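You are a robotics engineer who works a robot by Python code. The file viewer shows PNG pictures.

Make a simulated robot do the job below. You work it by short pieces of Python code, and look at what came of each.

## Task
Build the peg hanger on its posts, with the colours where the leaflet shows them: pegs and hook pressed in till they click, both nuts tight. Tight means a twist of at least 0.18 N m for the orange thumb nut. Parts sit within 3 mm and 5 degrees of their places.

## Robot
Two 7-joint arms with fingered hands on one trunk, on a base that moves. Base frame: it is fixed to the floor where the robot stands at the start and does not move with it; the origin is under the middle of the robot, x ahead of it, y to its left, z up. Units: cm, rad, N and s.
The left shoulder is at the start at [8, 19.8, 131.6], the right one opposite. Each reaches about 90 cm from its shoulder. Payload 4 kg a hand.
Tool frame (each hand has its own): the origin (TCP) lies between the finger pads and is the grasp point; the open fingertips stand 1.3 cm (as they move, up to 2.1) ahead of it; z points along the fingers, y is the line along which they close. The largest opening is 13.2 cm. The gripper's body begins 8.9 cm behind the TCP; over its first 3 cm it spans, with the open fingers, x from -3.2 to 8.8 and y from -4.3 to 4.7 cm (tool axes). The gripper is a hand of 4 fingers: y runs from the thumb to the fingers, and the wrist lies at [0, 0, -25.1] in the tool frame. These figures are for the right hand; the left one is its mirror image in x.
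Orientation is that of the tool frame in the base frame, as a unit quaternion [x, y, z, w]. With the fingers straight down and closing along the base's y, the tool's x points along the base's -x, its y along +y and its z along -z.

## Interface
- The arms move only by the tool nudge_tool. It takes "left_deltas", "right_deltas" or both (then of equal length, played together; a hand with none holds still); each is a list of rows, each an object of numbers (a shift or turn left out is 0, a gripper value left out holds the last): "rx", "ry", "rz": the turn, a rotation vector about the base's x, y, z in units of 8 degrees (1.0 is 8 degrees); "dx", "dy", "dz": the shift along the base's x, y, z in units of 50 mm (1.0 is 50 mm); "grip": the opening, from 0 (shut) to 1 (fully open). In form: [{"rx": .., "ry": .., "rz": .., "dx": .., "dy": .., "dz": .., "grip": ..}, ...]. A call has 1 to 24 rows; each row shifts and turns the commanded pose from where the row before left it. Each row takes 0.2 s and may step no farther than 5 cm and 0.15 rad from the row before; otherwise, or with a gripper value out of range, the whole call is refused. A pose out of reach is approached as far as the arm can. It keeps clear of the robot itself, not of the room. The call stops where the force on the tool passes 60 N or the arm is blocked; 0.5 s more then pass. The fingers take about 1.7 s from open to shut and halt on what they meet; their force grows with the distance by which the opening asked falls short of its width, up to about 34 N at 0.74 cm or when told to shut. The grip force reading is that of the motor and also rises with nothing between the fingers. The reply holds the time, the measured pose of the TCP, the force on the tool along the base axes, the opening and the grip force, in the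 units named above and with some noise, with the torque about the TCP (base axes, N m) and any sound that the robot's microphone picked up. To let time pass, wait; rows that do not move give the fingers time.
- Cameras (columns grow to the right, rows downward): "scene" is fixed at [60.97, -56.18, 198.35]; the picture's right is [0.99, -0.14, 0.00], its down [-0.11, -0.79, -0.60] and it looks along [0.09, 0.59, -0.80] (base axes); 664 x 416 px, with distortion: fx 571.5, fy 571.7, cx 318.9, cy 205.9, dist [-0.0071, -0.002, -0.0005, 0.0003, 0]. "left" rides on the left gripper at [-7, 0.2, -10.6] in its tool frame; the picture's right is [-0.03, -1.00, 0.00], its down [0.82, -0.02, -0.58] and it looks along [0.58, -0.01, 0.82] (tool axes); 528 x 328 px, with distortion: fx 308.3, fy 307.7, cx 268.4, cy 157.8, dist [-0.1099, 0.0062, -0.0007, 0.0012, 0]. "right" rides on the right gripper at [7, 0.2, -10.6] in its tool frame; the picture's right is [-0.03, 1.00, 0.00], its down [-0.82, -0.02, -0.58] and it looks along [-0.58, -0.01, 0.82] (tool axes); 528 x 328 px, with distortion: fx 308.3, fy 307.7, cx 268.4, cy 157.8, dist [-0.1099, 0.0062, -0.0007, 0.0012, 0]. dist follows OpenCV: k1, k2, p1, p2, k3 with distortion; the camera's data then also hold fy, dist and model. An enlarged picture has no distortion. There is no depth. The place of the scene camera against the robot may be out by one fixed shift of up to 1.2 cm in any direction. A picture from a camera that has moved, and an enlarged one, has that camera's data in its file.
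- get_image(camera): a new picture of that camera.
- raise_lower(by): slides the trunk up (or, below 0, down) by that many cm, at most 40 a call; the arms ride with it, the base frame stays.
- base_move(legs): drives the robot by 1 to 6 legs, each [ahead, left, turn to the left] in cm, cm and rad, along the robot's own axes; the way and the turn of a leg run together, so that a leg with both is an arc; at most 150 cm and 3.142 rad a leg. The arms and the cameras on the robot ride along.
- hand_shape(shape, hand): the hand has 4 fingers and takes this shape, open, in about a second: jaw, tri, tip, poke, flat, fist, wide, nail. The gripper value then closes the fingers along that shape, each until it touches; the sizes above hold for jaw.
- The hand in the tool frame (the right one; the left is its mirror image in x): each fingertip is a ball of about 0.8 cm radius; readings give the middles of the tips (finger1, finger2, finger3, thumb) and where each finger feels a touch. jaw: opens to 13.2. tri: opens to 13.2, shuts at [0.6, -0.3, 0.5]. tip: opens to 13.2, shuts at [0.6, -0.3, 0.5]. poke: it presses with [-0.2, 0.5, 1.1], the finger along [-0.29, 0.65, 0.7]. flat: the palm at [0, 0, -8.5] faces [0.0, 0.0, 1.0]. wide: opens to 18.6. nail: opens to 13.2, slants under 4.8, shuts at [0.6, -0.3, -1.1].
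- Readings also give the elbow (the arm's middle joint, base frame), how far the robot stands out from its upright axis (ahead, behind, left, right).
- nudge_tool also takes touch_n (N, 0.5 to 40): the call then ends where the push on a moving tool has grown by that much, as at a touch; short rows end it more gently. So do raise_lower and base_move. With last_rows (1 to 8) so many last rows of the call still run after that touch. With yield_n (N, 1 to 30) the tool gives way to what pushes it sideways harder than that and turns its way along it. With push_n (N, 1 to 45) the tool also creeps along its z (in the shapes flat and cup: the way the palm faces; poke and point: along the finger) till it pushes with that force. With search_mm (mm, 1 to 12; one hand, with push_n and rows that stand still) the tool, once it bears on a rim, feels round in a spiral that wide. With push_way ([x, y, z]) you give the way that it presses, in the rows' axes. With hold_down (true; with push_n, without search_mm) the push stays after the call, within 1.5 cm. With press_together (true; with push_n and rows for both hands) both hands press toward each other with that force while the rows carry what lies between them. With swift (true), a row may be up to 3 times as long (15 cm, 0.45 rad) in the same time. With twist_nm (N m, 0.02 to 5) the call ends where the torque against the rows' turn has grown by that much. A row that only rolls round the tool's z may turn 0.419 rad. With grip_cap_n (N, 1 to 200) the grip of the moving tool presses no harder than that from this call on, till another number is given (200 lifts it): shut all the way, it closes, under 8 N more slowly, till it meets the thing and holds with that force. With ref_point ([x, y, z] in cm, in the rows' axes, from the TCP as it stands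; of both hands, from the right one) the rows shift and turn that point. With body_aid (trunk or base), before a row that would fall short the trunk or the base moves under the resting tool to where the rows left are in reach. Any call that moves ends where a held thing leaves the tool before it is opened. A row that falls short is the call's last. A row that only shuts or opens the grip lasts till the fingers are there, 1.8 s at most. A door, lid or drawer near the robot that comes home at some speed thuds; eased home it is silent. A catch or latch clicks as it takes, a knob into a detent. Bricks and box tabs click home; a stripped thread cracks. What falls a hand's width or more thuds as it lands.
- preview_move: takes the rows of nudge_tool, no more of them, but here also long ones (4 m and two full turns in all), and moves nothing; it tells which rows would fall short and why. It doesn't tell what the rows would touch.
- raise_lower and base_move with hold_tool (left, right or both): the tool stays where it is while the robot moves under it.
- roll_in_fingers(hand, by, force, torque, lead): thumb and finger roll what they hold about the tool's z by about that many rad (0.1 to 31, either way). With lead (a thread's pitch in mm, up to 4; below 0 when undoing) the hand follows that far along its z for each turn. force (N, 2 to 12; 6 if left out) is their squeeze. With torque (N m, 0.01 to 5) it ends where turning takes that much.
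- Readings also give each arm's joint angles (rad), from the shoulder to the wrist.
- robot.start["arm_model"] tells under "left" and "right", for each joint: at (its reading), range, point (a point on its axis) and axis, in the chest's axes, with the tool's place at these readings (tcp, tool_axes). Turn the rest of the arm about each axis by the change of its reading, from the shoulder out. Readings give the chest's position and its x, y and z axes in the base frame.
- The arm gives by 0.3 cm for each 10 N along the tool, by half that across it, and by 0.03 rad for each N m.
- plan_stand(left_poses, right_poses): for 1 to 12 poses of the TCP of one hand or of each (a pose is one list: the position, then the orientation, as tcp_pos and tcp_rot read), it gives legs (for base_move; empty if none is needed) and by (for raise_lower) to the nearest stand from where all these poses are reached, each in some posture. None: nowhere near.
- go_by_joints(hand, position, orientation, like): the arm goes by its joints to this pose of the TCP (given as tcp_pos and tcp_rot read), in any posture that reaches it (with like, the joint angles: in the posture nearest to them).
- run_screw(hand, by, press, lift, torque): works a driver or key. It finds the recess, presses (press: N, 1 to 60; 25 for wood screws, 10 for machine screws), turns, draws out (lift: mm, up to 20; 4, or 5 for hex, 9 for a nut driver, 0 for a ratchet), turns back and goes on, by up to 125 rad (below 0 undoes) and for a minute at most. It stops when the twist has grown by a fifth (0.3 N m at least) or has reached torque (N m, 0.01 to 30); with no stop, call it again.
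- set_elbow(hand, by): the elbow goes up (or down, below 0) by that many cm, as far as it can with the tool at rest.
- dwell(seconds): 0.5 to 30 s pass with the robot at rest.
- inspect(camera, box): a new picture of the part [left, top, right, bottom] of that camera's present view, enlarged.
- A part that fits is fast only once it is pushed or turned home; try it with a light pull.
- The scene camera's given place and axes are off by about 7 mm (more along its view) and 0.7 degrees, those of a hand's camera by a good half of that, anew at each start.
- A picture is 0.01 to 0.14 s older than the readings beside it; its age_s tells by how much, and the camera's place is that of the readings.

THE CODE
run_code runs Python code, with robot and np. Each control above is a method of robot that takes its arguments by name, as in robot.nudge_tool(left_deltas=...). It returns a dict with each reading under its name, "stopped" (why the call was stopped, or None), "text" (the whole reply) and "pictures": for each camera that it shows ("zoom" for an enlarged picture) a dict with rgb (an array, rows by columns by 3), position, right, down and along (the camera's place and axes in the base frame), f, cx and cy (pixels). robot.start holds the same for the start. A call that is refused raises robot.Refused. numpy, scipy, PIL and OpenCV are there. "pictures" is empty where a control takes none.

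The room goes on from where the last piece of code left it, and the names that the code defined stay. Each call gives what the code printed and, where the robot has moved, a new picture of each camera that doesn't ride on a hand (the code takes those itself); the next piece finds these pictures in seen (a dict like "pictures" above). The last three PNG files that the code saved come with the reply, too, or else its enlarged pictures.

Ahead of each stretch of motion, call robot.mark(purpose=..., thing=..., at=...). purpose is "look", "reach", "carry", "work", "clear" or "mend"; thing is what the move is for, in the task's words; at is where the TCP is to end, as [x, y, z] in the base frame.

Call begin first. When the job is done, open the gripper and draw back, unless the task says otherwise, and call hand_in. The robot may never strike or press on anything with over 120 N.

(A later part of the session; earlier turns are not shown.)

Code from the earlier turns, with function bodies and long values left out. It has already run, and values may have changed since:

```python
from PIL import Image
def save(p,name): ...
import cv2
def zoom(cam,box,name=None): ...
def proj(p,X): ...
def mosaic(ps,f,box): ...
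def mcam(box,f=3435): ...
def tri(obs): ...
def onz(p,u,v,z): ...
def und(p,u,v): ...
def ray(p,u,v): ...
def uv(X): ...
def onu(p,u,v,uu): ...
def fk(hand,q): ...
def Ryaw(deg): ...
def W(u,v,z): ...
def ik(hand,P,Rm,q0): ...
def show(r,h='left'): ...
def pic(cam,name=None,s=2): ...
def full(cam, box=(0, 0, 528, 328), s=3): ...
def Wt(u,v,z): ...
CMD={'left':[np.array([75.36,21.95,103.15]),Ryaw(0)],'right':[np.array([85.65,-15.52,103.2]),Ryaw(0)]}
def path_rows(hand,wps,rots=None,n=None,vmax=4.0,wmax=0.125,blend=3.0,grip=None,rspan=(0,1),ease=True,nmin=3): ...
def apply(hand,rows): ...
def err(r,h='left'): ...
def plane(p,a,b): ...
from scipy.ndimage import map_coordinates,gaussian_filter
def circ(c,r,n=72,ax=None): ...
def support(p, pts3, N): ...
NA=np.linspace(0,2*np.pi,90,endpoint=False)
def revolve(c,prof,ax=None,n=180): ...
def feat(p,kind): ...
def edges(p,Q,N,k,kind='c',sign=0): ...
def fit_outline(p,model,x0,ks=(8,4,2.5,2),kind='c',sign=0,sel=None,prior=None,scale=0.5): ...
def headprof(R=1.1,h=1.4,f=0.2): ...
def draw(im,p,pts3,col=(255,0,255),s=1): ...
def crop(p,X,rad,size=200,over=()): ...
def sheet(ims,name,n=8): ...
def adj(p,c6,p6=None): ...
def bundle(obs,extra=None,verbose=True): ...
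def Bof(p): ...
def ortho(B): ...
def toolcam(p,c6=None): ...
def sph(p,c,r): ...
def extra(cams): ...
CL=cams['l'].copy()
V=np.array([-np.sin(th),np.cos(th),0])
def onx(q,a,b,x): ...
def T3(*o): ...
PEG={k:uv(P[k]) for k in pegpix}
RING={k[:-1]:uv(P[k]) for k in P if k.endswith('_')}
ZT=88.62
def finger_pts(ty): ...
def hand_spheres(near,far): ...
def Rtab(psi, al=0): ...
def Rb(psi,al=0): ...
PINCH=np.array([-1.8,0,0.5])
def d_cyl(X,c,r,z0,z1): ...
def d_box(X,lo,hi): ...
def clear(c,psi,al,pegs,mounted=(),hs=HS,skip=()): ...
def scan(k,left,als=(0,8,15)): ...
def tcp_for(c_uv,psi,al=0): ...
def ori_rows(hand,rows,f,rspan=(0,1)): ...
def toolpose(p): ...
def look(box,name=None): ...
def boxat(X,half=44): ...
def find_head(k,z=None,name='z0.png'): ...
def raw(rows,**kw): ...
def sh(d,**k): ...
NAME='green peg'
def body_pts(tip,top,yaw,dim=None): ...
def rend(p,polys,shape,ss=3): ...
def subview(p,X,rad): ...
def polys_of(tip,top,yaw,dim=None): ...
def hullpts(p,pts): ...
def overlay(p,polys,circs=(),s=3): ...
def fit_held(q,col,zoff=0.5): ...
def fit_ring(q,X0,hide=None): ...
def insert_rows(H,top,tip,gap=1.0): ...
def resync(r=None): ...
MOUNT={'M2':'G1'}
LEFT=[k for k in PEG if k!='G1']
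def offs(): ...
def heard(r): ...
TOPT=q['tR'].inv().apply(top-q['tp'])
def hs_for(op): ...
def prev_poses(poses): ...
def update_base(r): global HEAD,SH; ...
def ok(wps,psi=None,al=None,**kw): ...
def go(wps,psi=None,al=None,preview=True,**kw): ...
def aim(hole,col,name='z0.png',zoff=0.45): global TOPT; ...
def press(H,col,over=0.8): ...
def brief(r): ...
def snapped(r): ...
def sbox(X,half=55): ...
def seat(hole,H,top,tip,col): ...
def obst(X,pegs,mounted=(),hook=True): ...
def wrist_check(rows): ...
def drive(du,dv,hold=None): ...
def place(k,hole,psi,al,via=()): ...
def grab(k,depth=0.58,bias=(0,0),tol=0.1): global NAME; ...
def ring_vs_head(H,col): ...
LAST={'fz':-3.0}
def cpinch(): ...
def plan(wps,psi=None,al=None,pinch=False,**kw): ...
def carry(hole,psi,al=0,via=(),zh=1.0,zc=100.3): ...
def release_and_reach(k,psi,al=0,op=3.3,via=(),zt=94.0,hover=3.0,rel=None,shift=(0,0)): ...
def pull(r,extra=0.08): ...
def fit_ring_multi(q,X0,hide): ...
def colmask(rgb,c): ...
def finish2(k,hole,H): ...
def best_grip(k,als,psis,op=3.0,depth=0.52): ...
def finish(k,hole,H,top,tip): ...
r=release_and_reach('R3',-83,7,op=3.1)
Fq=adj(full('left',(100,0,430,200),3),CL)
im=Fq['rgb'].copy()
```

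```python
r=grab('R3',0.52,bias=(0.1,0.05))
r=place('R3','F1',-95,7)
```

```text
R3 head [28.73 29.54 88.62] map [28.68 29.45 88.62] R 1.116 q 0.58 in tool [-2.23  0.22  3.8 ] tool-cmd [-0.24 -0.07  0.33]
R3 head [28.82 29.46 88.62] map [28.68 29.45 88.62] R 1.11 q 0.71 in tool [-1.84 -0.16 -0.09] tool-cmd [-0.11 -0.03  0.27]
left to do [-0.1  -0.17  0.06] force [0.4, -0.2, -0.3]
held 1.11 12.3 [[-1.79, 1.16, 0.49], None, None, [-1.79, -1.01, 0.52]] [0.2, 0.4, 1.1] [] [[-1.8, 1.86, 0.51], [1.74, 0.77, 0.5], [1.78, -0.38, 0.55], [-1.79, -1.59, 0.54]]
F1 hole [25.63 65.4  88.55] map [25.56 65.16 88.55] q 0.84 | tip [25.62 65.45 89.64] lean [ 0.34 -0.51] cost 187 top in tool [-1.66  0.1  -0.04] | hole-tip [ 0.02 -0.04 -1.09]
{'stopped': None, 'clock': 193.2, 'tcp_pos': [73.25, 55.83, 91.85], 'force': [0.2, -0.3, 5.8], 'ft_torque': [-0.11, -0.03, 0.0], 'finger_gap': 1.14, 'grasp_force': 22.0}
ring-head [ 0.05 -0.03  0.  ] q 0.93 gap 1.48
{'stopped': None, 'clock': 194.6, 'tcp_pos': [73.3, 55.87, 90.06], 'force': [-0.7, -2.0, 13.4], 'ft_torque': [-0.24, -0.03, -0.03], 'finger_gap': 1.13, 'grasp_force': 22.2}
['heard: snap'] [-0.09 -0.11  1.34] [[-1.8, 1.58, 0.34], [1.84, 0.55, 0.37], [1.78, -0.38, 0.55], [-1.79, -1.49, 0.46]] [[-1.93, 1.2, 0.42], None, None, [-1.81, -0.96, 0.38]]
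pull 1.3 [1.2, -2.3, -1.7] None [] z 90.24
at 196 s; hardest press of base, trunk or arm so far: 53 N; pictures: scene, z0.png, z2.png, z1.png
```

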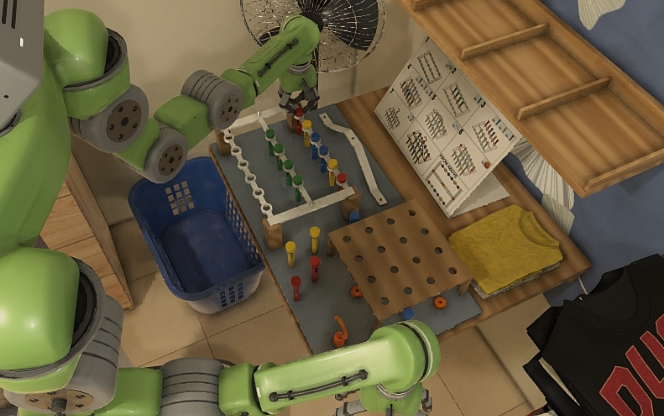

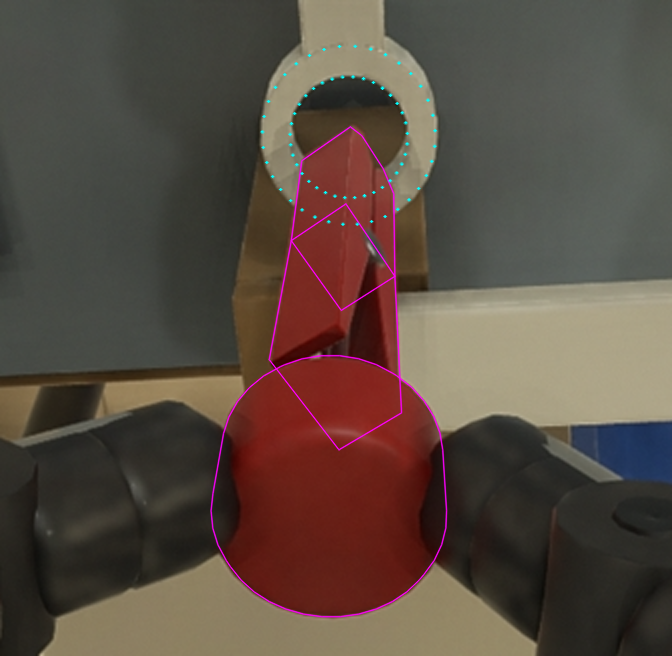

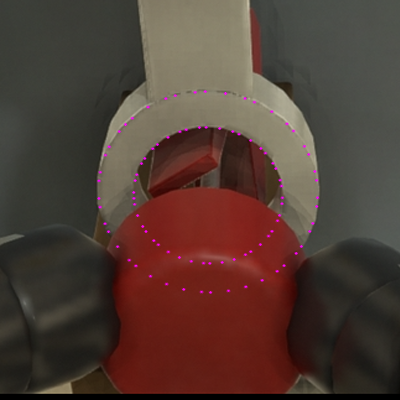

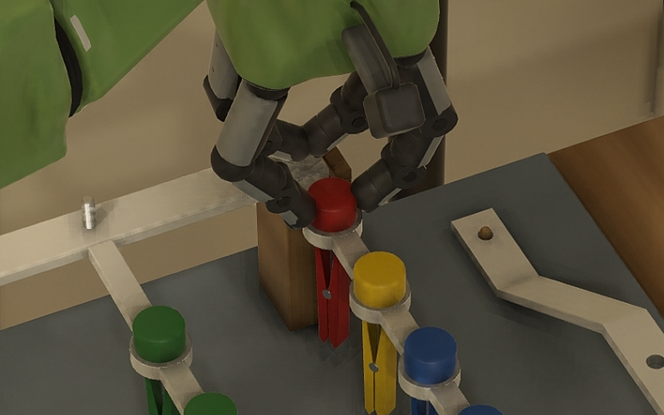

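```python
best_grip('B2',(7,),list(range(-116,-72,3)),op=3.2,depth=0.55)
for k,ps_ in [('Y3',range(-130,-60,5)),('R2',range(-150,-40,5)),('B1',range(-285,-255,3)),('Y2',range(-290,-220,5)),('R1',range(-330,-240,5))]: best_grip(k,(7,),list(ps_),op=3.3,depth=0.58)
sft=(-33-uv(SH)[0],26-uv(SH)[1]);print(sft)
r=release_and_reach('B2',-100,7,op=3.2,hover=4.0,shift=sft);brief(r)
r=drive(*sft)
X,pin,ql,q=find_head('B2');print(uv(pin));pic('left','z1.png');
```

```text
B2 7 [([(0.41, 'posts'), (0.51, 'board')], -98), ([(0.37, 'posts'), (0.63, 'board')], -95), ([(0.33, 'posts'), (0.39, 'board')], -101), ([(0.33, 'posts'), (0.75, 'board')], -92)]
Y3 7 [([(0.96, 'bars'), (1.08, 'Y2')], -85), ([(0.88, 'board'), (0.96, 'legs')], -90), ([(0.78, 'bars'), (1.08, 'Y2')], -80), ([(0.67, 'board'), (0.76, 'legs')], -95)]
R2 7 [([(1.18, 'R1'), (1.18, 'Y2')], -50), ([(1.01, 'R1'), (1.26, 'Y2')], -55), ([(1.0, 'board'), (1.12, 'Y2')], -130), ([(0.99, 'R1'), (1.05, 'Y2')], -45)]
B1 7 [([(0.7, 'board'), (1.72, 'legs')], -270), ([(0.57, 'board'), (1.64, 'legs')], -273), ([(0.57, 'board'), (1.81, 'legs')], -267), ([(0.44, 'board'), (1.58, 'legs')], -276)]
Y2 7 [([(1.27, 'R2'), (1.39, 'Y3')], -245), ([(1.25, 'Y3'), (1.33, 'R2')], -240), ([(1.21, 'R2'), (1.23, 'Y3')], -250), ([(1.08, 'R2'), (1.13, 'Y3')], -255)]
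R1 7 [([(4.64, 'Y2'), (4.65, 'R2')], -330), ([(4.4, 'R2'), (4.95, 'Y2')], -325), ([(4.14, 'R2'), (5.27, 'Y2')], -320), ([(3.87, 'R2'), (5.6, 'Y2')], -315)]
(np.float64(-11.516694480984533), np.float64(-9.865700826487263))
{'stopped': None, 'clock': 199.5, 'tcp_pos': [90.14, 34.21, 93.52], 'force': [0.2, -0.2, -0.2], 'ft_torque': [-0.01, -0.02, 0.0], 'finger_gap': 3.12, 'grasp_force': 0.1}
shoulder [-33.05  26.03 135.23] tcp [23.42 31.61 93.67] None [] [0.349, 0.499, 0.894] [0.042, -0.368, 1.508]
B2 head [23.46 29.59 88.62] map [23.37 29.62 88.62] R 1.129 q 0.48 in tool [-2.59  0.35  4.77] tool-cmd [ 0.01 -0.04  0.04]
[23.14 29.91 92.95]
at 201 s; hardest press of base, trunk or arm so far: 53 N; pictures: scene, z0.png, z1.png
```

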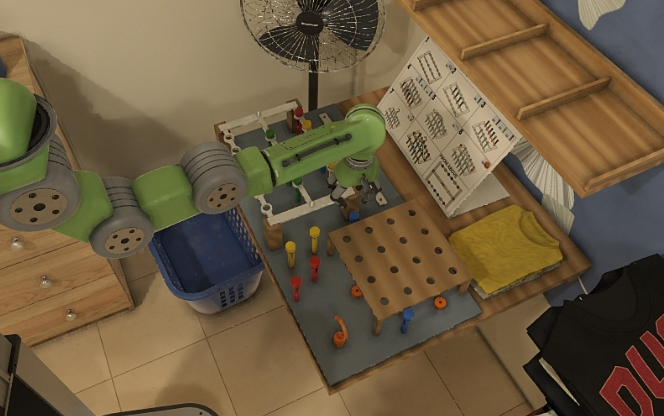

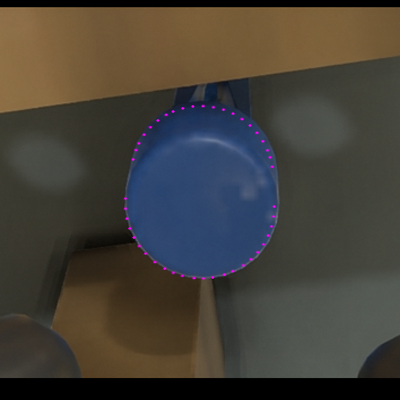

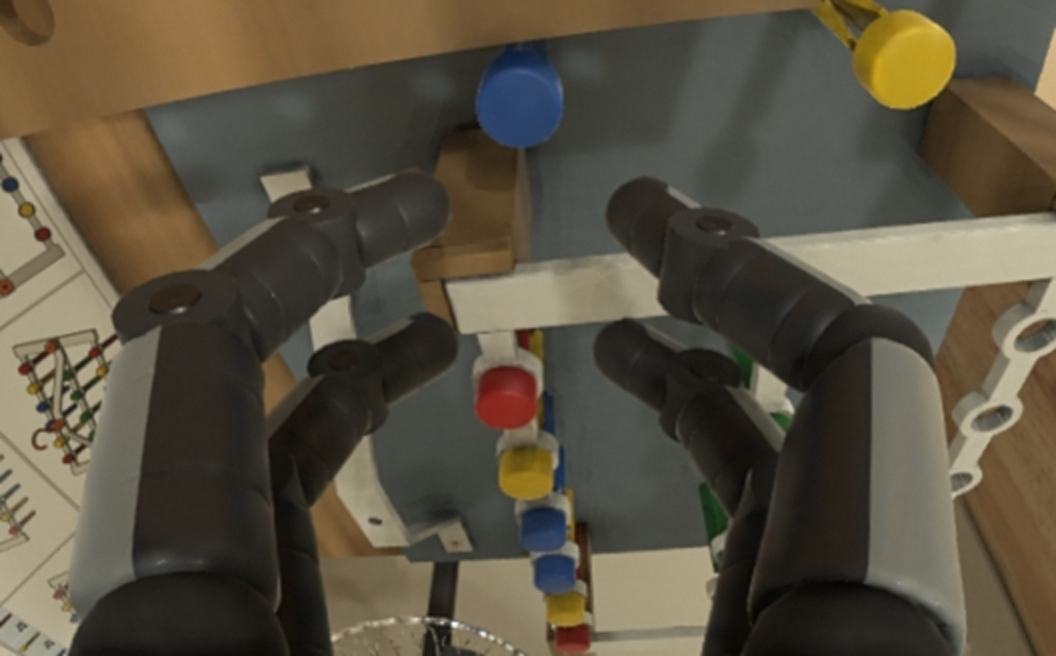

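```python
r=grab('B2',0.55)
r=place('B2','N3',-95,7)
```

```text
B2 head [23.47 29.58 88.62] map [23.37 29.62 88.62] R 1.128 q 0.5 in tool [-2.6   0.36  4.77] tool-cmd [ 0.01 -0.04  0.04]
B2 head [23.54 29.63 88.62] map [23.37 29.62 88.62] R 1.126 q 0.47 in tool [-1.92 -0.17 -0.02] tool-cmd [0.22 0.22 0.07]
left to do [-0.15 -0.2  -0.04] force [-0.2, -0.2, 0.1]
held 1.18 22.1 [[-1.83, 1.04, 0.48], None, None, [-1.81, -1.1, 0.43]] [-0.4, -0.1, -0.2] [] [[-1.78, 1.66, 0.38], [1.81, 0.46, 0.48], [1.77, -0.63, 0.44], [-1.79, -1.65, 0.44]]
N3 hole [ 5.51 55.2  88.55] map [ 5.64 55.19 88.55] q 1.0 | tip [ 5.68 55.4  89.61] lean [0.07 0.16] cost 617 top in tool [-1.54  0.02 -0.02] | hole-tip [-0.1  -0.24 -1.06]
Traceback (most recent call last):
  File "code73", line 3, in <module>
    r=place('B2','N3',-95,7)
  File "code59", line 5, in place
    if ql<0.6 or np.linalg.norm((uv(H)-RING[hole])[:2])>0.45 or np.linalg.norm((top-tip)[:2])>0.42 or c>450 or np.linalg.norm((H-tip)[:2])>0.8 or tip[2]-H[2]<0.4: raise RuntimeError('check the aim')
                                                                                                                                                                   ^^^^^^^^^^^^^^^^^^^^^^^^^^^^^^^^^^^
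RuntimeError: check the aim
at 208 s; hardest press of base, trunk or arm so far: 53 N; pictures: scene, z2.png, z0.png
```

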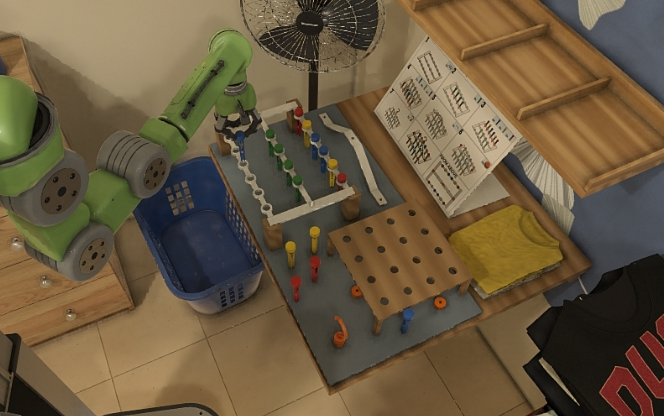

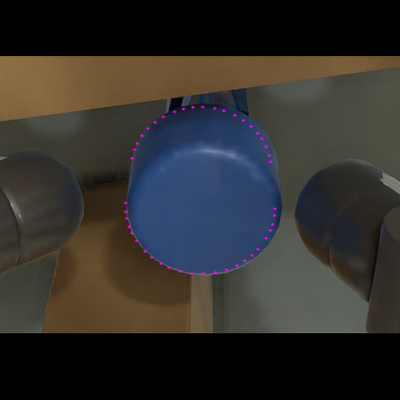

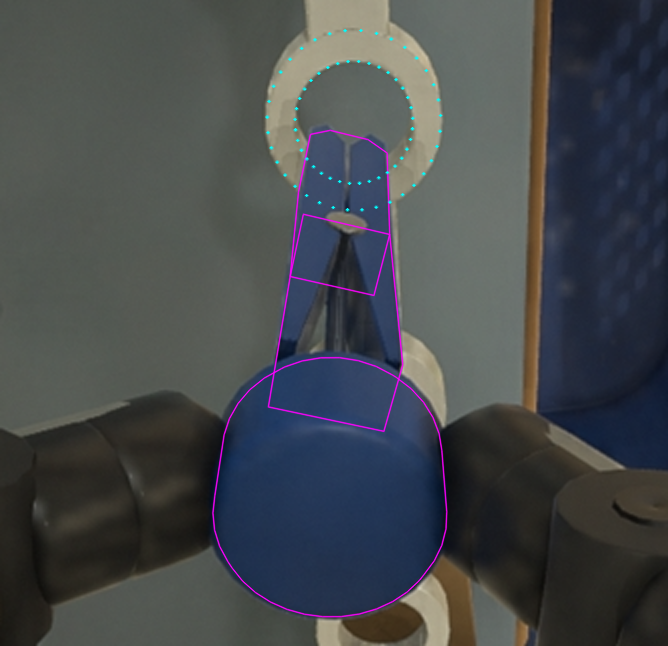

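```python
def place(k,hole,psi,al,via=()):
    r=carry(hole,psi,al,via=via,zh=1.0);print('joints',r['left_joint angles'][:3])
    H,top,tip,q,ql,c=aim(hole,k[0],'z0.png')
    if ql<0.6 or np.linalg.norm((uv(H)-RING[hole])[:2])>0.45 or np.linalg.norm((top-tip)[:2])>0.35 or c>800 or np.linalg.norm((H-tip)[:2])>0.8 or tip[2]-H[2]<0.4: raise RuntimeError('check the aim')
    return finish(k,hole,H,top,tip)
H,top,tip,q,ql,c=aim('N3','B')
r=finish('B2','N3',H,top,tip-0.04*V);print(r['left_joint angles'])
```

```text
N3 hole [ 5.51 55.2  88.55] map [ 5.64 55.19 88.55] q 0.98 | tip [ 5.69 55.4  89.61] lean [-0.04  0.01] cost 617 top in tool [-1.56 -0.   -0.02] | hole-tip [-0.11 -0.24 -1.06]
{'stopped': None, 'clock': 211.7, 'tcp_pos': [57.33, 40.32, 91.59], 'force': [-0.3, 0.7, 5.8], 'ft_torque': [-0.13, -0.07, -0.01], 'finger_gap': 1.19, 'grasp_force': 22.8}
ring-head [ 0.11 -0.12  0.  ] q 0.96 gap 1.35
{'stopped': None, 'clock': 213.0, 'tcp_pos': [57.41, 40.26, 90.12], 'force': [-2.2, 1.8, 16.3], 'ft_torque': [-0.3, -0.04, -0.03], 'finger_gap': 1.2, 'grasp_force': 21.8}
[] [0.12 0.44 0.98] [[-1.78, 1.66, 0.38], [1.81, 0.46, 0.48], [1.77, -0.63, 0.44], [-1.78, -1.46, 0.39]] [[-1.79, 1.19, 0.39], None, None, [-1.8, -1.06, 0.41]]
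Traceback (most recent call last):
  File "code74", line 8, in <module>
    r=finish('B2','N3',H,top,tip-0.04*V);print(r['left_joint angles'])
  File "code69", line 7, in finish
    return finish2(k,hole,H)
  File "code67", line 21, in finish2
    if not snapped(r): zoom('scene',sbox(H),'z1.png');raise RuntimeError('no click')
                                                      ^^^^^^^^^^^^^^^^^^^^^^^^^^^^^^
RuntimeError: no click
at 213 s; hardest press of base, trunk or arm so far: 53 N; pictures: scene, z0.png, z2.png, z1.png
```

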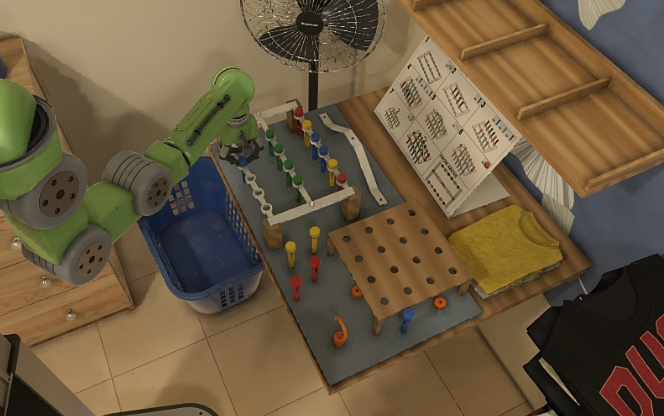

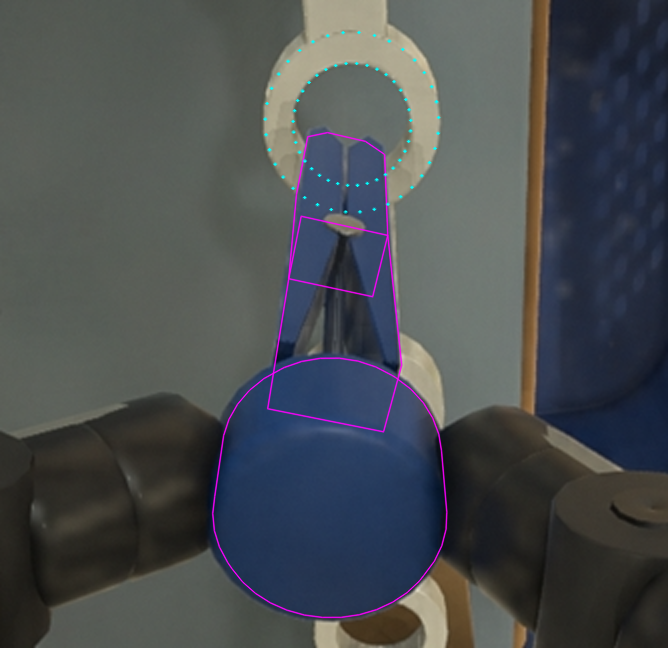

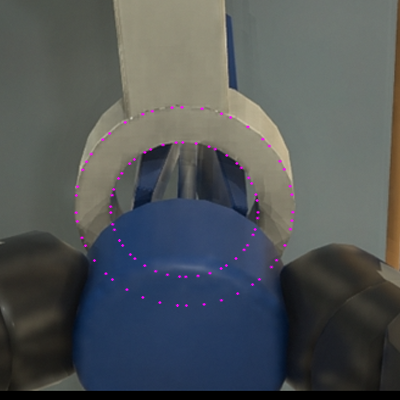

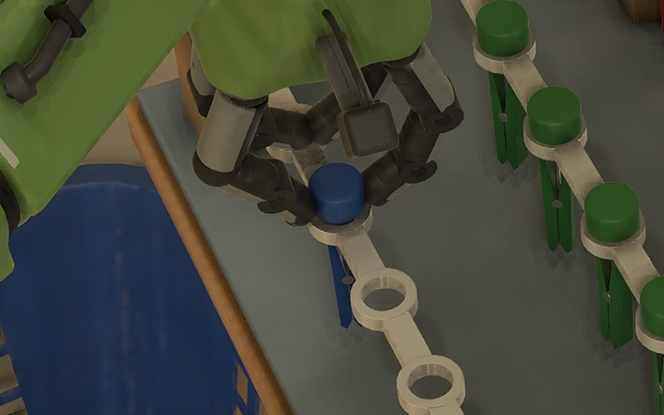

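```python
q=look(boxat(H,70),'z0.png');tp2=q['tp']+q['tR'].apply(TOPT)
x,ql=fit_outline(q,lambda y:revolve([y[0],y[1],tp2[2]],headprof(1.115,1.5),n=90),tp2[:2],ks=(14,8,4,2),sel=np.abs(np.sin(NA))>0.45);print(x-tp2[:2],uv(tp2),uv(H))
print(r['text'])
```

```text
[0.   0.09] [ 5.55 55.48 89.95] [ 5.51 55.2  88.55]
clock: 204.8
left_tcp_pos: [82.38, 21.42, 88.53]
left_tcp_rot: [0.656, 0.752, 0.041, -0.045]
left_force: [-0.4, -0.1, -0.2]
left_mean force: [0.13, -0.1, 0.11]
left_ft_torque: [-0.02, 0.0, -0.02]
left_finger_gap: 1.18
left_grasp_force: 22.1
left_shape: tip
left_fingertips: [[-1.78, 1.66, 0.38], [1.81, 0.46, 0.48], [1.77, -0.63, 0.44], [-1.79, -1.65, 0.44]]
left_touch: [[-1.83, 1.04, 0.48], -, -, [-1.81, -1.1, 0.43]]
left_joint angles: [0.34, 0.545, 0.728, 0.236, 0.436, -1.785, 0.354]
left_elbow: [54.13, 7.85, 119.45]
right_tcp_pos: [70.12, -41.5, 100.52]
right_tcp_rot: [-0.609, 0.793, -0.001, 0.001]
right_force: [0.4, 0.0, -0.3]
right_mean force: [-0.18, 0.17, 0.05]
right_ft_torque: [0.0, 0.02, 0.0]
right_finger_gap: 13.17
right_grasp_force: 0.0
right_shape: jaw
right_fingertips: [[1.79, 7.38, 0.56], [-1.78, 7.42, 0.49], [-1.82, -7.38, 0.48], [1.76, -7.36, 0.41]]
right_joint angles: [0.042, -0.37, 1.52, 0.873, 1.979, 2.716, -0.939]
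right_elbow: [40.74, -40.46, 115.78]
left joints allow a turn about the tool's z of: [3.316, -2.618]
trunk travel left (down, up): [-76.2, 7.8]
robot x, y, heading: [22.06, -20.73, 0.004]
stands out: [66.8, 27.5, 44.6, 30.7]
chest position: [22.26, -20.44, 135.09]
chest axes: [[1.0, 0.0058, -0.0027], [-0.0058, 1.0, -0.0006], [0.0027, 0.0006, 1.0]]
hardest press of base, trunk or arm so far: 53 N
stops so far: 1
at 213 s; hardest press of base, trunk or arm so far: 53 N; pictures: z0.png
```

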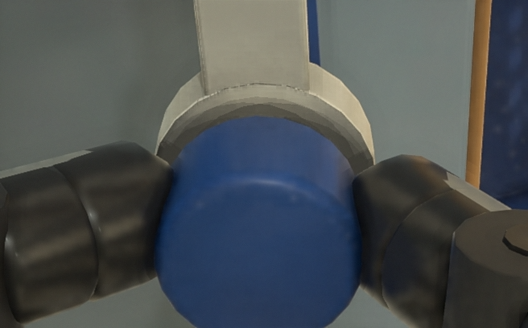

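```python
r=raw([sh([0,0,-0.15])]*2,touch_n=8);brief(r);print('more',heard(r),err(r),r['left_fingertips'])
if r['stopped']: resync();CMD['left'][0][2]-=0.05*max(0,r['left_force'][2])
look(boxat(H,70),'z0.png');zoom('scene',sbox(H),'z1.png');
```

```text
{'stopped': None, 'clock': 213.7, 'tcp_pos': [57.42, 40.23, 89.71], 'force': [-1.7, 0.6, 14.3], 'ft_torque': [-0.19, -0.03, -0.06], 'finger_gap': 1.21, 'grasp_force': 21.6}
more ['heard: snap'] (array([0.13, 0.41, 0.87]), array([ 0.07, -0.45, -0.06])) [[-1.78, 1.66, 0.38], [1.81, 0.46, 0.48], [1.77, -0.63, 0.44], [-1.78, -1.61, 0.41]]
at 214 s; hardest press of base, trunk or arm so far: 53 N; pictures: scene, z0.png, z1.png
```

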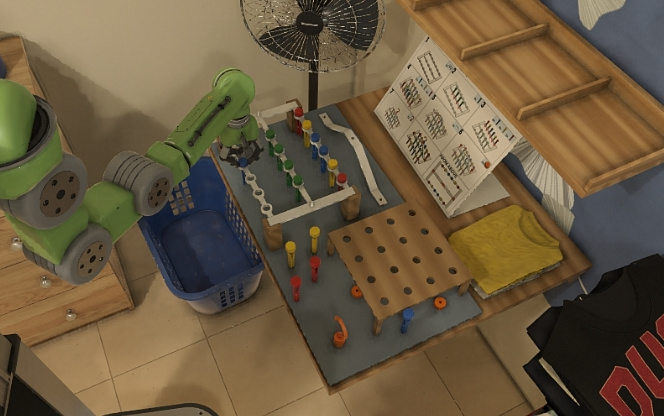

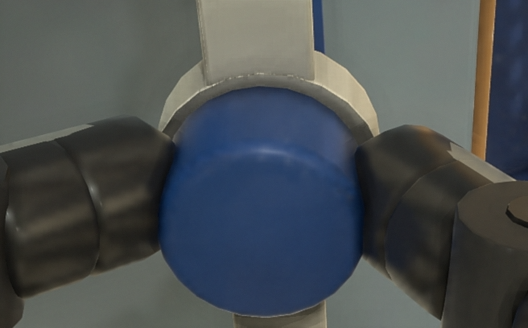

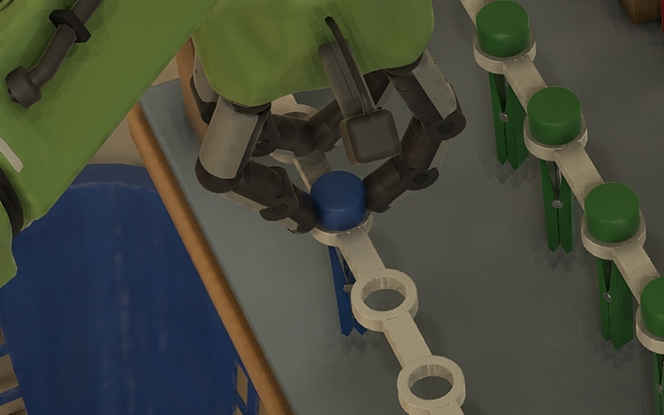

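```python
def press(H,col,over=0.95):
    d,gap=ring_vs_head(H,col);rows=[]
    if gap>1.7:
        n=int(np.ceil((gap-1.0)/1.3));rows=[sh(d/n-[0,0,(gap-1.0)/n])]*n;d=d*0;gap=1.0
    tot=gap+over
    robot.mark(purpose='work',thing=NAME,at=list(CMD['left'][0]-[0,0,gap]))
    r=raw(rows+[sh(d*0.8+[0,0,-0.3])]+[sh([0,0,-(tot-0.3)/4])]*4,touch_n=17);brief(r);print(heard(r),err(r)[0])
    if r['stopped']: resync();CMD['left'][0][2]-=0.05*max(0,r['left_force'][2])
    return r
def finish2(k,hole,H):
    r=press(H,k[0])
    if not snapped(r) and r['left_force'][2]<19 and abs(r['left_tcp_pos'][2]-90.1)<0.5:
        r=raw([sh([0,0,-0.17])]*2,touch_n=9);brief(r);print('more',heard(r))
        if r['stopped']: resync();CMD['left'][0][2]-=0.05*max(0,r['left_force'][2])
    if not snapped(r): zoom('scene',sbox(H),'z1.png');raise RuntimeError('no click')
    r=pull(r,0.08);MOUNT[hole]=k;zoom('scene',sbox(H),'z1.png');return r
def pull(r,extra=0.08):
    e=0.5*(err(r)[0][2]-offs()[2]);up=float(np.clip(e+extra,0.3,1.45))
    r=raw([sh([0,0,up/2]),sh([0,0,up/2]),{'dx':0},{'dx':0}]);print('pull',round(up,2),r['left_force'],r['stopped'],heard(r),'z',r['left_tcp_pos'][2]);LAST['fz']=r['left_force'][2];return r
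r=pull(r);MOUNT['N3']='B2'
r=release_and_reach('Y3',-87,7);brief(r);print(r['left_joint angles'])
r=grab('Y3')
r=place('Y3','N2',-90,7)
```

```text
pull 0.88 [0.8, 3.0, 2.5] None [] z 89.68
{'stopped': None, 'clock': 218.7, 'tcp_pos': [72.21, 18.34, 92.6], 'force': [0.0, 0.2, 0.8], 'ft_torque': [0.01, -0.02, 0.0], 'finger_gap': 3.21, 'grasp_force': 0.2}
[0.351, -0.101, 1.475, 0.267, 0.546, -2.007, 0.667]
Y3 head [13.09 29.56 88.62] map [13.13 29.67 88.62] R 1.124 q 0.64 in tool [-2.24 -0.08  3.66] tool-cmd [0.01 0.13 0.18]
Y3 head [13.1  29.66 88.62] map [13.13 29.67 88.62] R 1.12 q 0.41 in tool [-1.74 -0.11 -0.24] tool-cmd [0.09 0.28 0.01]
left to do [-0.09 -0.06  0.17] force [0.1, -0.1, 0.1]
held 1.08 21.7 [[-1.8, 1.25, 0.42], None, None, [-1.68, -0.88, 0.46]] [-0.2, -0.5, 0.6] [] [[-1.8, 1.78, 0.34], [1.76, 0.56, 0.38], [1.84, -0.5, 0.33], [-1.78, -1.46, 0.46]]
joints [1.011, 0.171, 1.309]
N2 hole [ 5.52 60.29 88.55] map [ 5.64 60.17 88.55] q 0.98 | tip [ 5.74 60.71 89.44] lean [0.13 0.37] cost 241 top in tool [-1.45  0.22 -0.01] | hole-tip [-0.08 -0.47 -0.88]
{'stopped': None, 'clock': 228.5, 'tcp_pos': [55.76, 44.52, 91.71], 'force': [0.6, 1.1, 6.7], 'ft_torque': [-0.07, -0.05, -0.04], 'finger_gap': 1.11, 'grasp_force': 22.0}
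ring-head [-0.07  0.06  0.  ] q 0.98 gap 1.39
{'stopped': None, 'clock': 229.9, 'tcp_pos': [55.63, 44.72, 89.79], 'force': [-0.4, 0.4, 14.1], 'ft_torque': [-0.26, -0.11, 0.03], 'finger_gap': 1.11, 'grasp_force': 22.1}
['heard: snap'] [0.14 0.29 0.71]
pull 0.83 [1.5, 0.2, 1.6] None [] z 89.92
at 231 s; hardest press of base, trunk or arm so far: 53 N; pictures: scene, z0.png, z2.png, z1.png
```

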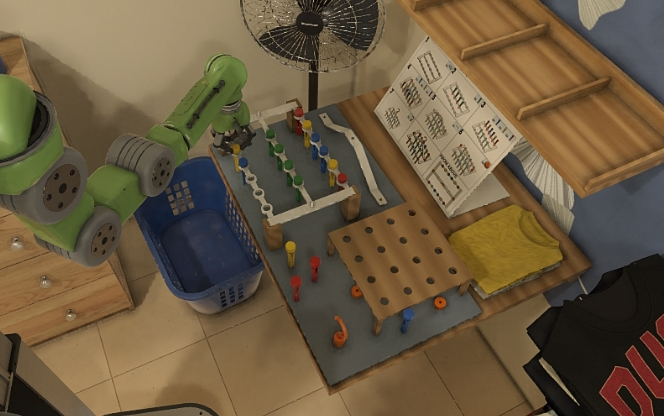

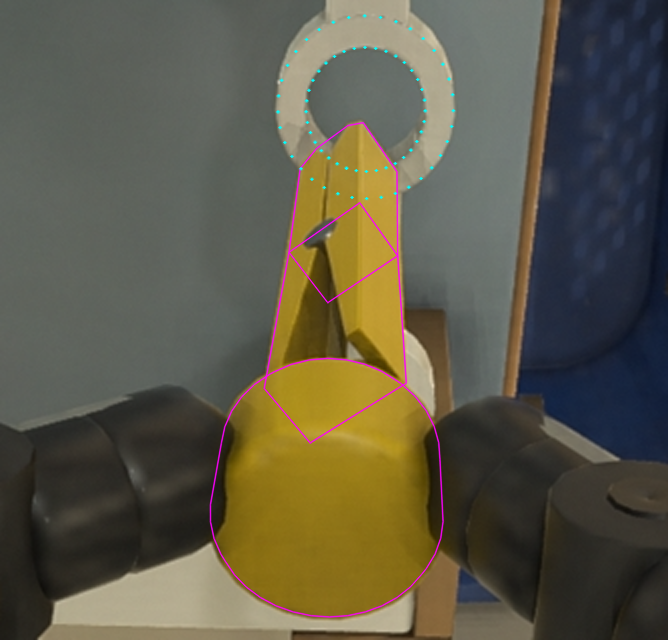

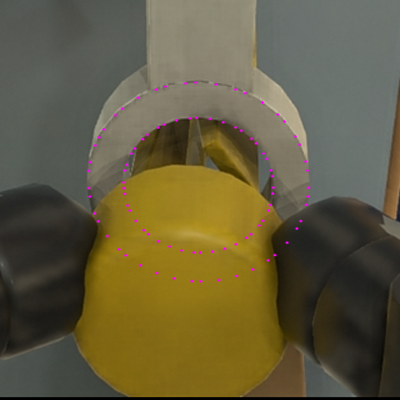

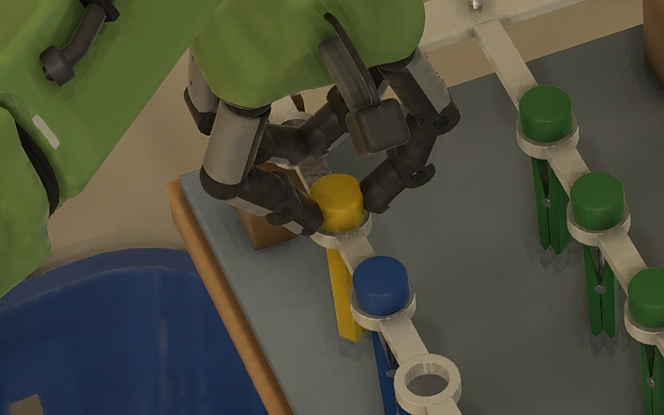

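```python
r=raw([sh([0,0,0.25]),{'dx':0},{'dx':0}]);print(r['left_force'],r['left_tcp_pos'],heard(r));LAST['fz']=r['left_force'][2]
_pull=pull
def pull(r,extra=0.08): return _pull(r,extra+0.24)
best_grip('R2',(7,),list(range(-150,-40,5)),op=3.3,depth=0.58)
r=release_and_reach('R2',-85,7);brief(r);print(r['left_joint angles'])
r=grab('R2')
r=place('R2','N1',-90,7)
```

```text
[1.5, 0.4, -1.5] [55.63, 44.61, 90.07] []
R2 7 [([(1.18, 'R1'), (1.18, 'Y2')], -50), ([(1.01, 'R1'), (1.26, 'Y2')], -55), ([(1.0, 'board'), (1.12, 'Y2')], -130), ([(0.99, 'R1'), (1.05, 'Y2')], -45)]
{'stopped': None, 'clock': 237.2, 'tcp_pos': [71.15, 10.39, 92.29], 'force': [1.0, -1.1, 1.0], 'ft_torque': [0.0, 0.03, -0.01], 'finger_gap': 3.37, 'grasp_force': 0.1}
[0.19, -0.286, 1.602, 0.335, 0.576, -2.053, 0.883]
R2 head [ 9.72 22.29 88.62] map [ 9.78 22.45 88.62] R 1.118 q 0.59 in tool [-2.29 -0.2   3.33] tool-cmd [ 0.13  0.19 -0.14]
R2 head [ 9.8  22.21 88.62] map [ 9.78 22.45 88.62] R 1.106 q 0.87 in tool [-1.62  0.08 -0.12] tool-cmd [ 0.19  0.   -0.21]
left to do [0.03 0.13 0.06] force [0.2, 0.2, -0.9]
held 1.31 21.8 [[-1.83, 0.96, 0.54], None, None, [-1.81, -1.3, 0.48]] [-0.5, 0.5, 0.1] [] [[-1.83, 1.4, 0.44], [1.84, 0.47, 0.41], [1.87, -0.52, 0.41], [-1.86, -1.75, 0.48]]
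joints [1.073, 0.38, 1.0]
N1 hole [ 5.45 65.19 88.55] map [ 5.64 65.18 88.55] q 0.93 | tip [ 5.66 65.23 89.47] lean [-0.18 -1.25] cost 332 top in tool [-1.79 -0.16 -0.05] | hole-tip [-0.18 -0.1  -0.91]
{'stopped': None, 'clock': 248.2, 'tcp_pos': [54.21, 49.85, 91.9], 'force': [0.3, -0.7, 6.7], 'ft_torque': [-0.1, 0.0, -0.02], 'finger_gap': 1.35, 'grasp_force': 22.0}
ring-head [0.02 0.03 0.  ] q 0.86 gap 1.54
{'stopped': None, 'clock': 249.8, 'tcp_pos': [54.31, 49.88, 89.89], 'force': [-1.2, -2.8, 18.3], 'ft_torque': [-0.37, 0.01, -0.01], 'finger_gap': 1.42, 'grasp_force': 21.6}
['heard: snap'] [0.23 0.15 0.95]
pull 1.22 [0.7, 0.0, -0.1] None [] z 89.99
at 251 s; hardest press of base, trunk or arm so far: 53 N; pictures: scene, z0.png, z2.png, z1.png
```

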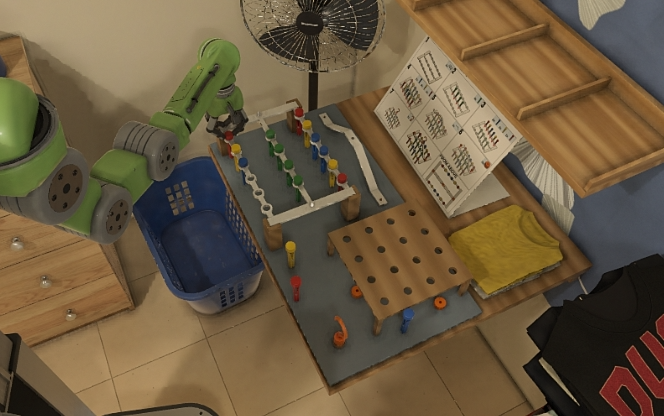

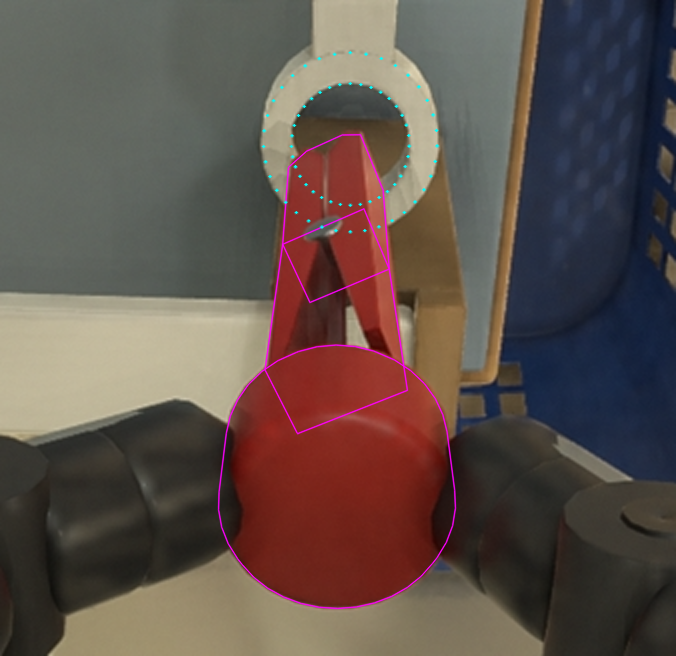

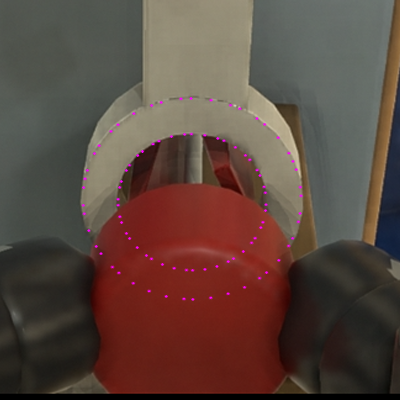

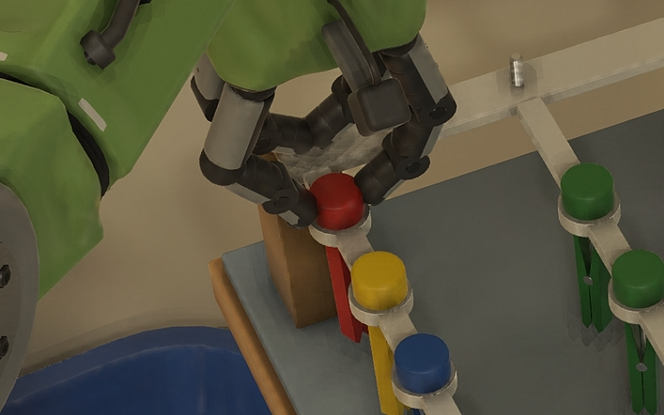

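```python
def tug():
    r=raw([sh([0,0,0.2]),{'dx':0},{'dx':0}]);print('tug',r['left_force'],r['left_tcp_pos'],heard(r));LAST['fz']=r['left_force'][2];return r
def pull(r,extra=0.08):
    r=_pull(r,extra+0.3)
    return tug() if r['left_force'][2]>-0.6 else r
r=tug()
r=release_and_reach('B1',-270,7,zt=95);brief(r);print(r['left_joint angles'])
X,pin,ql,q=find_head('B1')
Fq=adj(full('left',(100,0,430,200),3),CL);im=Fq['rgb'].copy()
for a in np.linspace(16,28,25): c_=proj(Fq,Wt(a,4.15,87.85));cv2.circle(im,(int(c_[0]),int(c_[1])),2,(255,0,255),-1)
Image.fromarray(im).save('z1.png');FB1=Fq
```

```text
tug [-0.4, -0.4, -1.6] [54.36, 49.88, 90.11] []
{'stopped': None, 'clock': 258.3, 'tcp_pos': [89.93, -8.24, 92.25], 'force': [0.0, -0.9, 0.1], 'ft_torque': [0.0, 0.0, -0.03], 'finger_gap': 3.34, 'grasp_force': 0.0}
[-0.086, 0.764, 0.391, 0.473, 0.735, -1.929, -2.124]
B1 head [21.98  2.48 88.62] map [21.94  2.66 88.62] R 1.122 q 0.38 in tool [-2.24 -0.14  3.36] tool-cmd [ 0.13 -0.13 -0.12]
at 258 s; hardest press of base, trunk or arm so far: 53 N; pictures: scene, z0.png, z1.png
```

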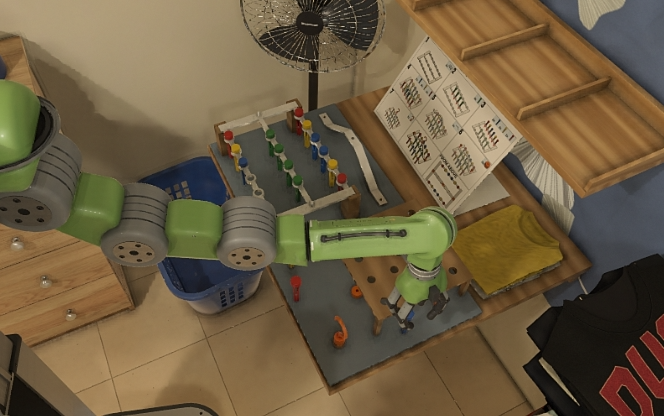

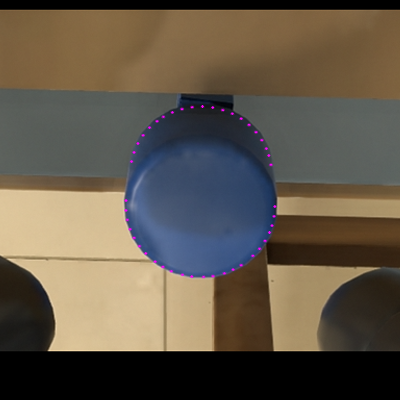

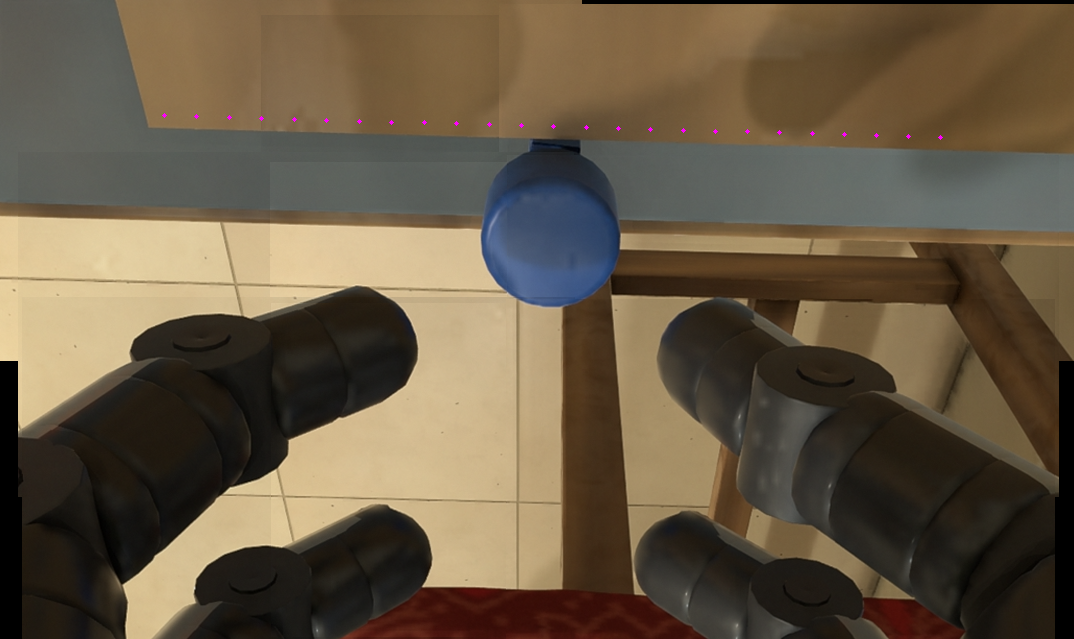

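```python
print(prev_poses([([*PEG['B1'][:2],88],-270,7),([*PEG['B1'][:2],100.5],-270,7),([*RING['N4'][:2],100],-245,7),([*RING['N4'][:2],89.4],-245,7)]))
r=grab('B1')
r=place('B1','N4',-245,7)
```

```text
every row is in reach
B1 head [21.98  2.48 88.62] map [21.94  2.66 88.62] R 1.123 q 0.38 in tool [-2.24 -0.14  3.36] tool-cmd [ 0.13 -0.13 -0.12]
B1 head [21.8   2.58 88.62] map [21.94  2.66 88.62] R 1.115 q 0.6 in tool [-1.64  0.03 -0.14] tool-cmd [-0.07 -0.01 -0.2 ]
left to do [ 0.   -0.09  0.07] force [0.6, -0.2, -0.1]
held 1.25 22.4 [[-1.63, 1.08, 0.56], None, None, [-1.78, -1.19, 0.47]] [-0.5, 0.4, 0.5] [] [[-1.82, 1.61, 0.46], [1.82, 0.59, 0.49], [1.84, -0.49, 0.46], [-1.84, -1.77, 0.39]]
joints [0.887, -0.077, 1.309]
N4 hole [ 5.53 50.32 88.55] map [ 5.64 50.2  88.55] q 0.94 | tip [ 6.   49.49 89.61] lean [-2.34  2.66] cost 174 top in tool [-1.49 -0.   -0.02] | hole-tip [-0.7   0.64 -1.06]
Traceback (most recent call last):
  File "code80", line 4, in <module>
    r=place('B1','N4',-245,7)
  File "code74", line 5, in place
    if ql<0.6 or np.linalg.norm((uv(H)-RING[hole])[:2])>0.45 or np.linalg.norm((top-tip)[:2])>0.35 or c>800 or np.linalg.norm((H-tip)[:2])>0.8 or tip[2]-H[2]<0.4: raise RuntimeError('check the aim')
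                                                                                                                                                                   ^^^^^^^^^^^^^^^^^^^^^^^^^^^^^^^^^^^
RuntimeError: check the aim
at 266 s; hardest press of base, trunk or arm so far: 53 N; pictures: scene, z2.png, z0.png
```

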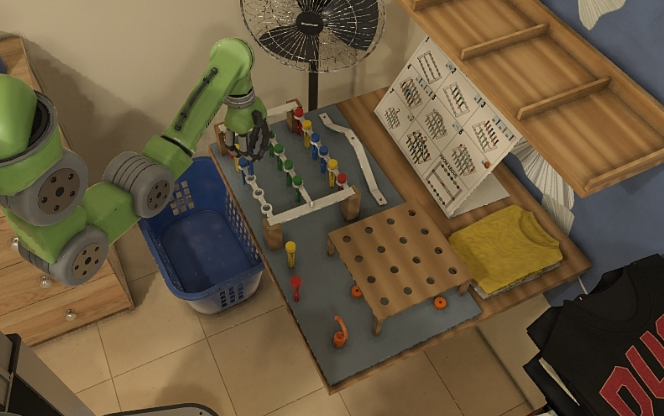

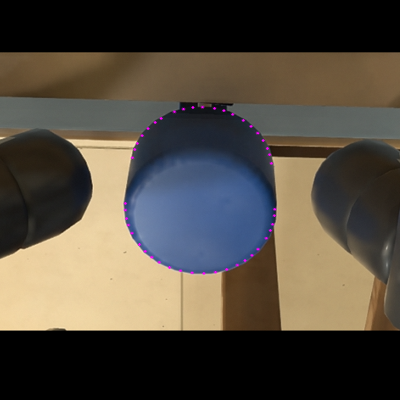

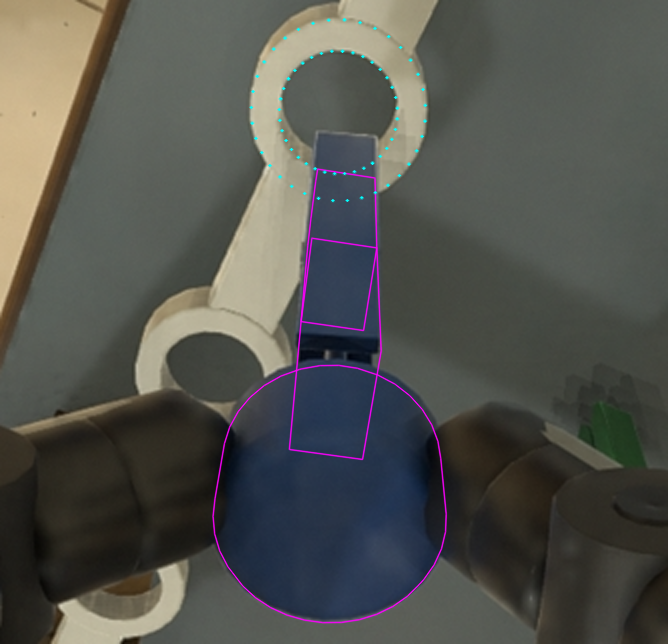

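```python
_cm2=colmask
def colmask(rgb,c):
    if c!='B': return _cm2(rgb,c)
    f=gaussian_filter(rgb.astype(np.float32),(0.6,0.6,0));return np.clip(((f[...,2]-f[...,0])/(f.max(2)+8)-0.04)/0.09,0,1)
H,top,tip,q,ql,c=aim('N4','B')
if np.linalg.norm((top-tip)[:2])<0.25 and ql>0.7: r=finish('B1','N4',H,top,tip)
```

```text
N4 hole [ 5.53 50.32 88.55] map [ 5.64 50.2  88.55] q 0.94 | tip [ 5.79 49.99 89.61] lean [-0.18  0.18] cost 64 top in tool [-1.49 -0.   -0.02] | hole-tip [-0.34  0.24 -1.06]
{'stopped': None, 'clock': 270.0, 'tcp_pos': [60.29, 32.93, 91.59], 'force': [-2.1, -0.4, 6.5], 'ft_torque': [0.01, 0.06, 0.02], 'finger_gap': 1.22, 'grasp_force': 21.7}
ring-head [-0.09 -0.11  0.  ] q 1.0 gap 1.28
{'stopped': None, 'clock': 271.4, 'tcp_pos': [60.21, 32.91, 89.83], 'force': [-0.1, 1.5, 14.5], 'ft_torque': [0.21, 0.15, -0.01], 'finger_gap': 1.24, 'grasp_force': 21.4}
['heard: snap'] [0.09 0.27 0.74]
pull 1.12 [1.1, 0.3, -1.7] None [] z 90.0
at 272 s; hardest press of base, trunk or arm so far: 53 N; pictures: scene, z0.png, z2.png, z1.png
```

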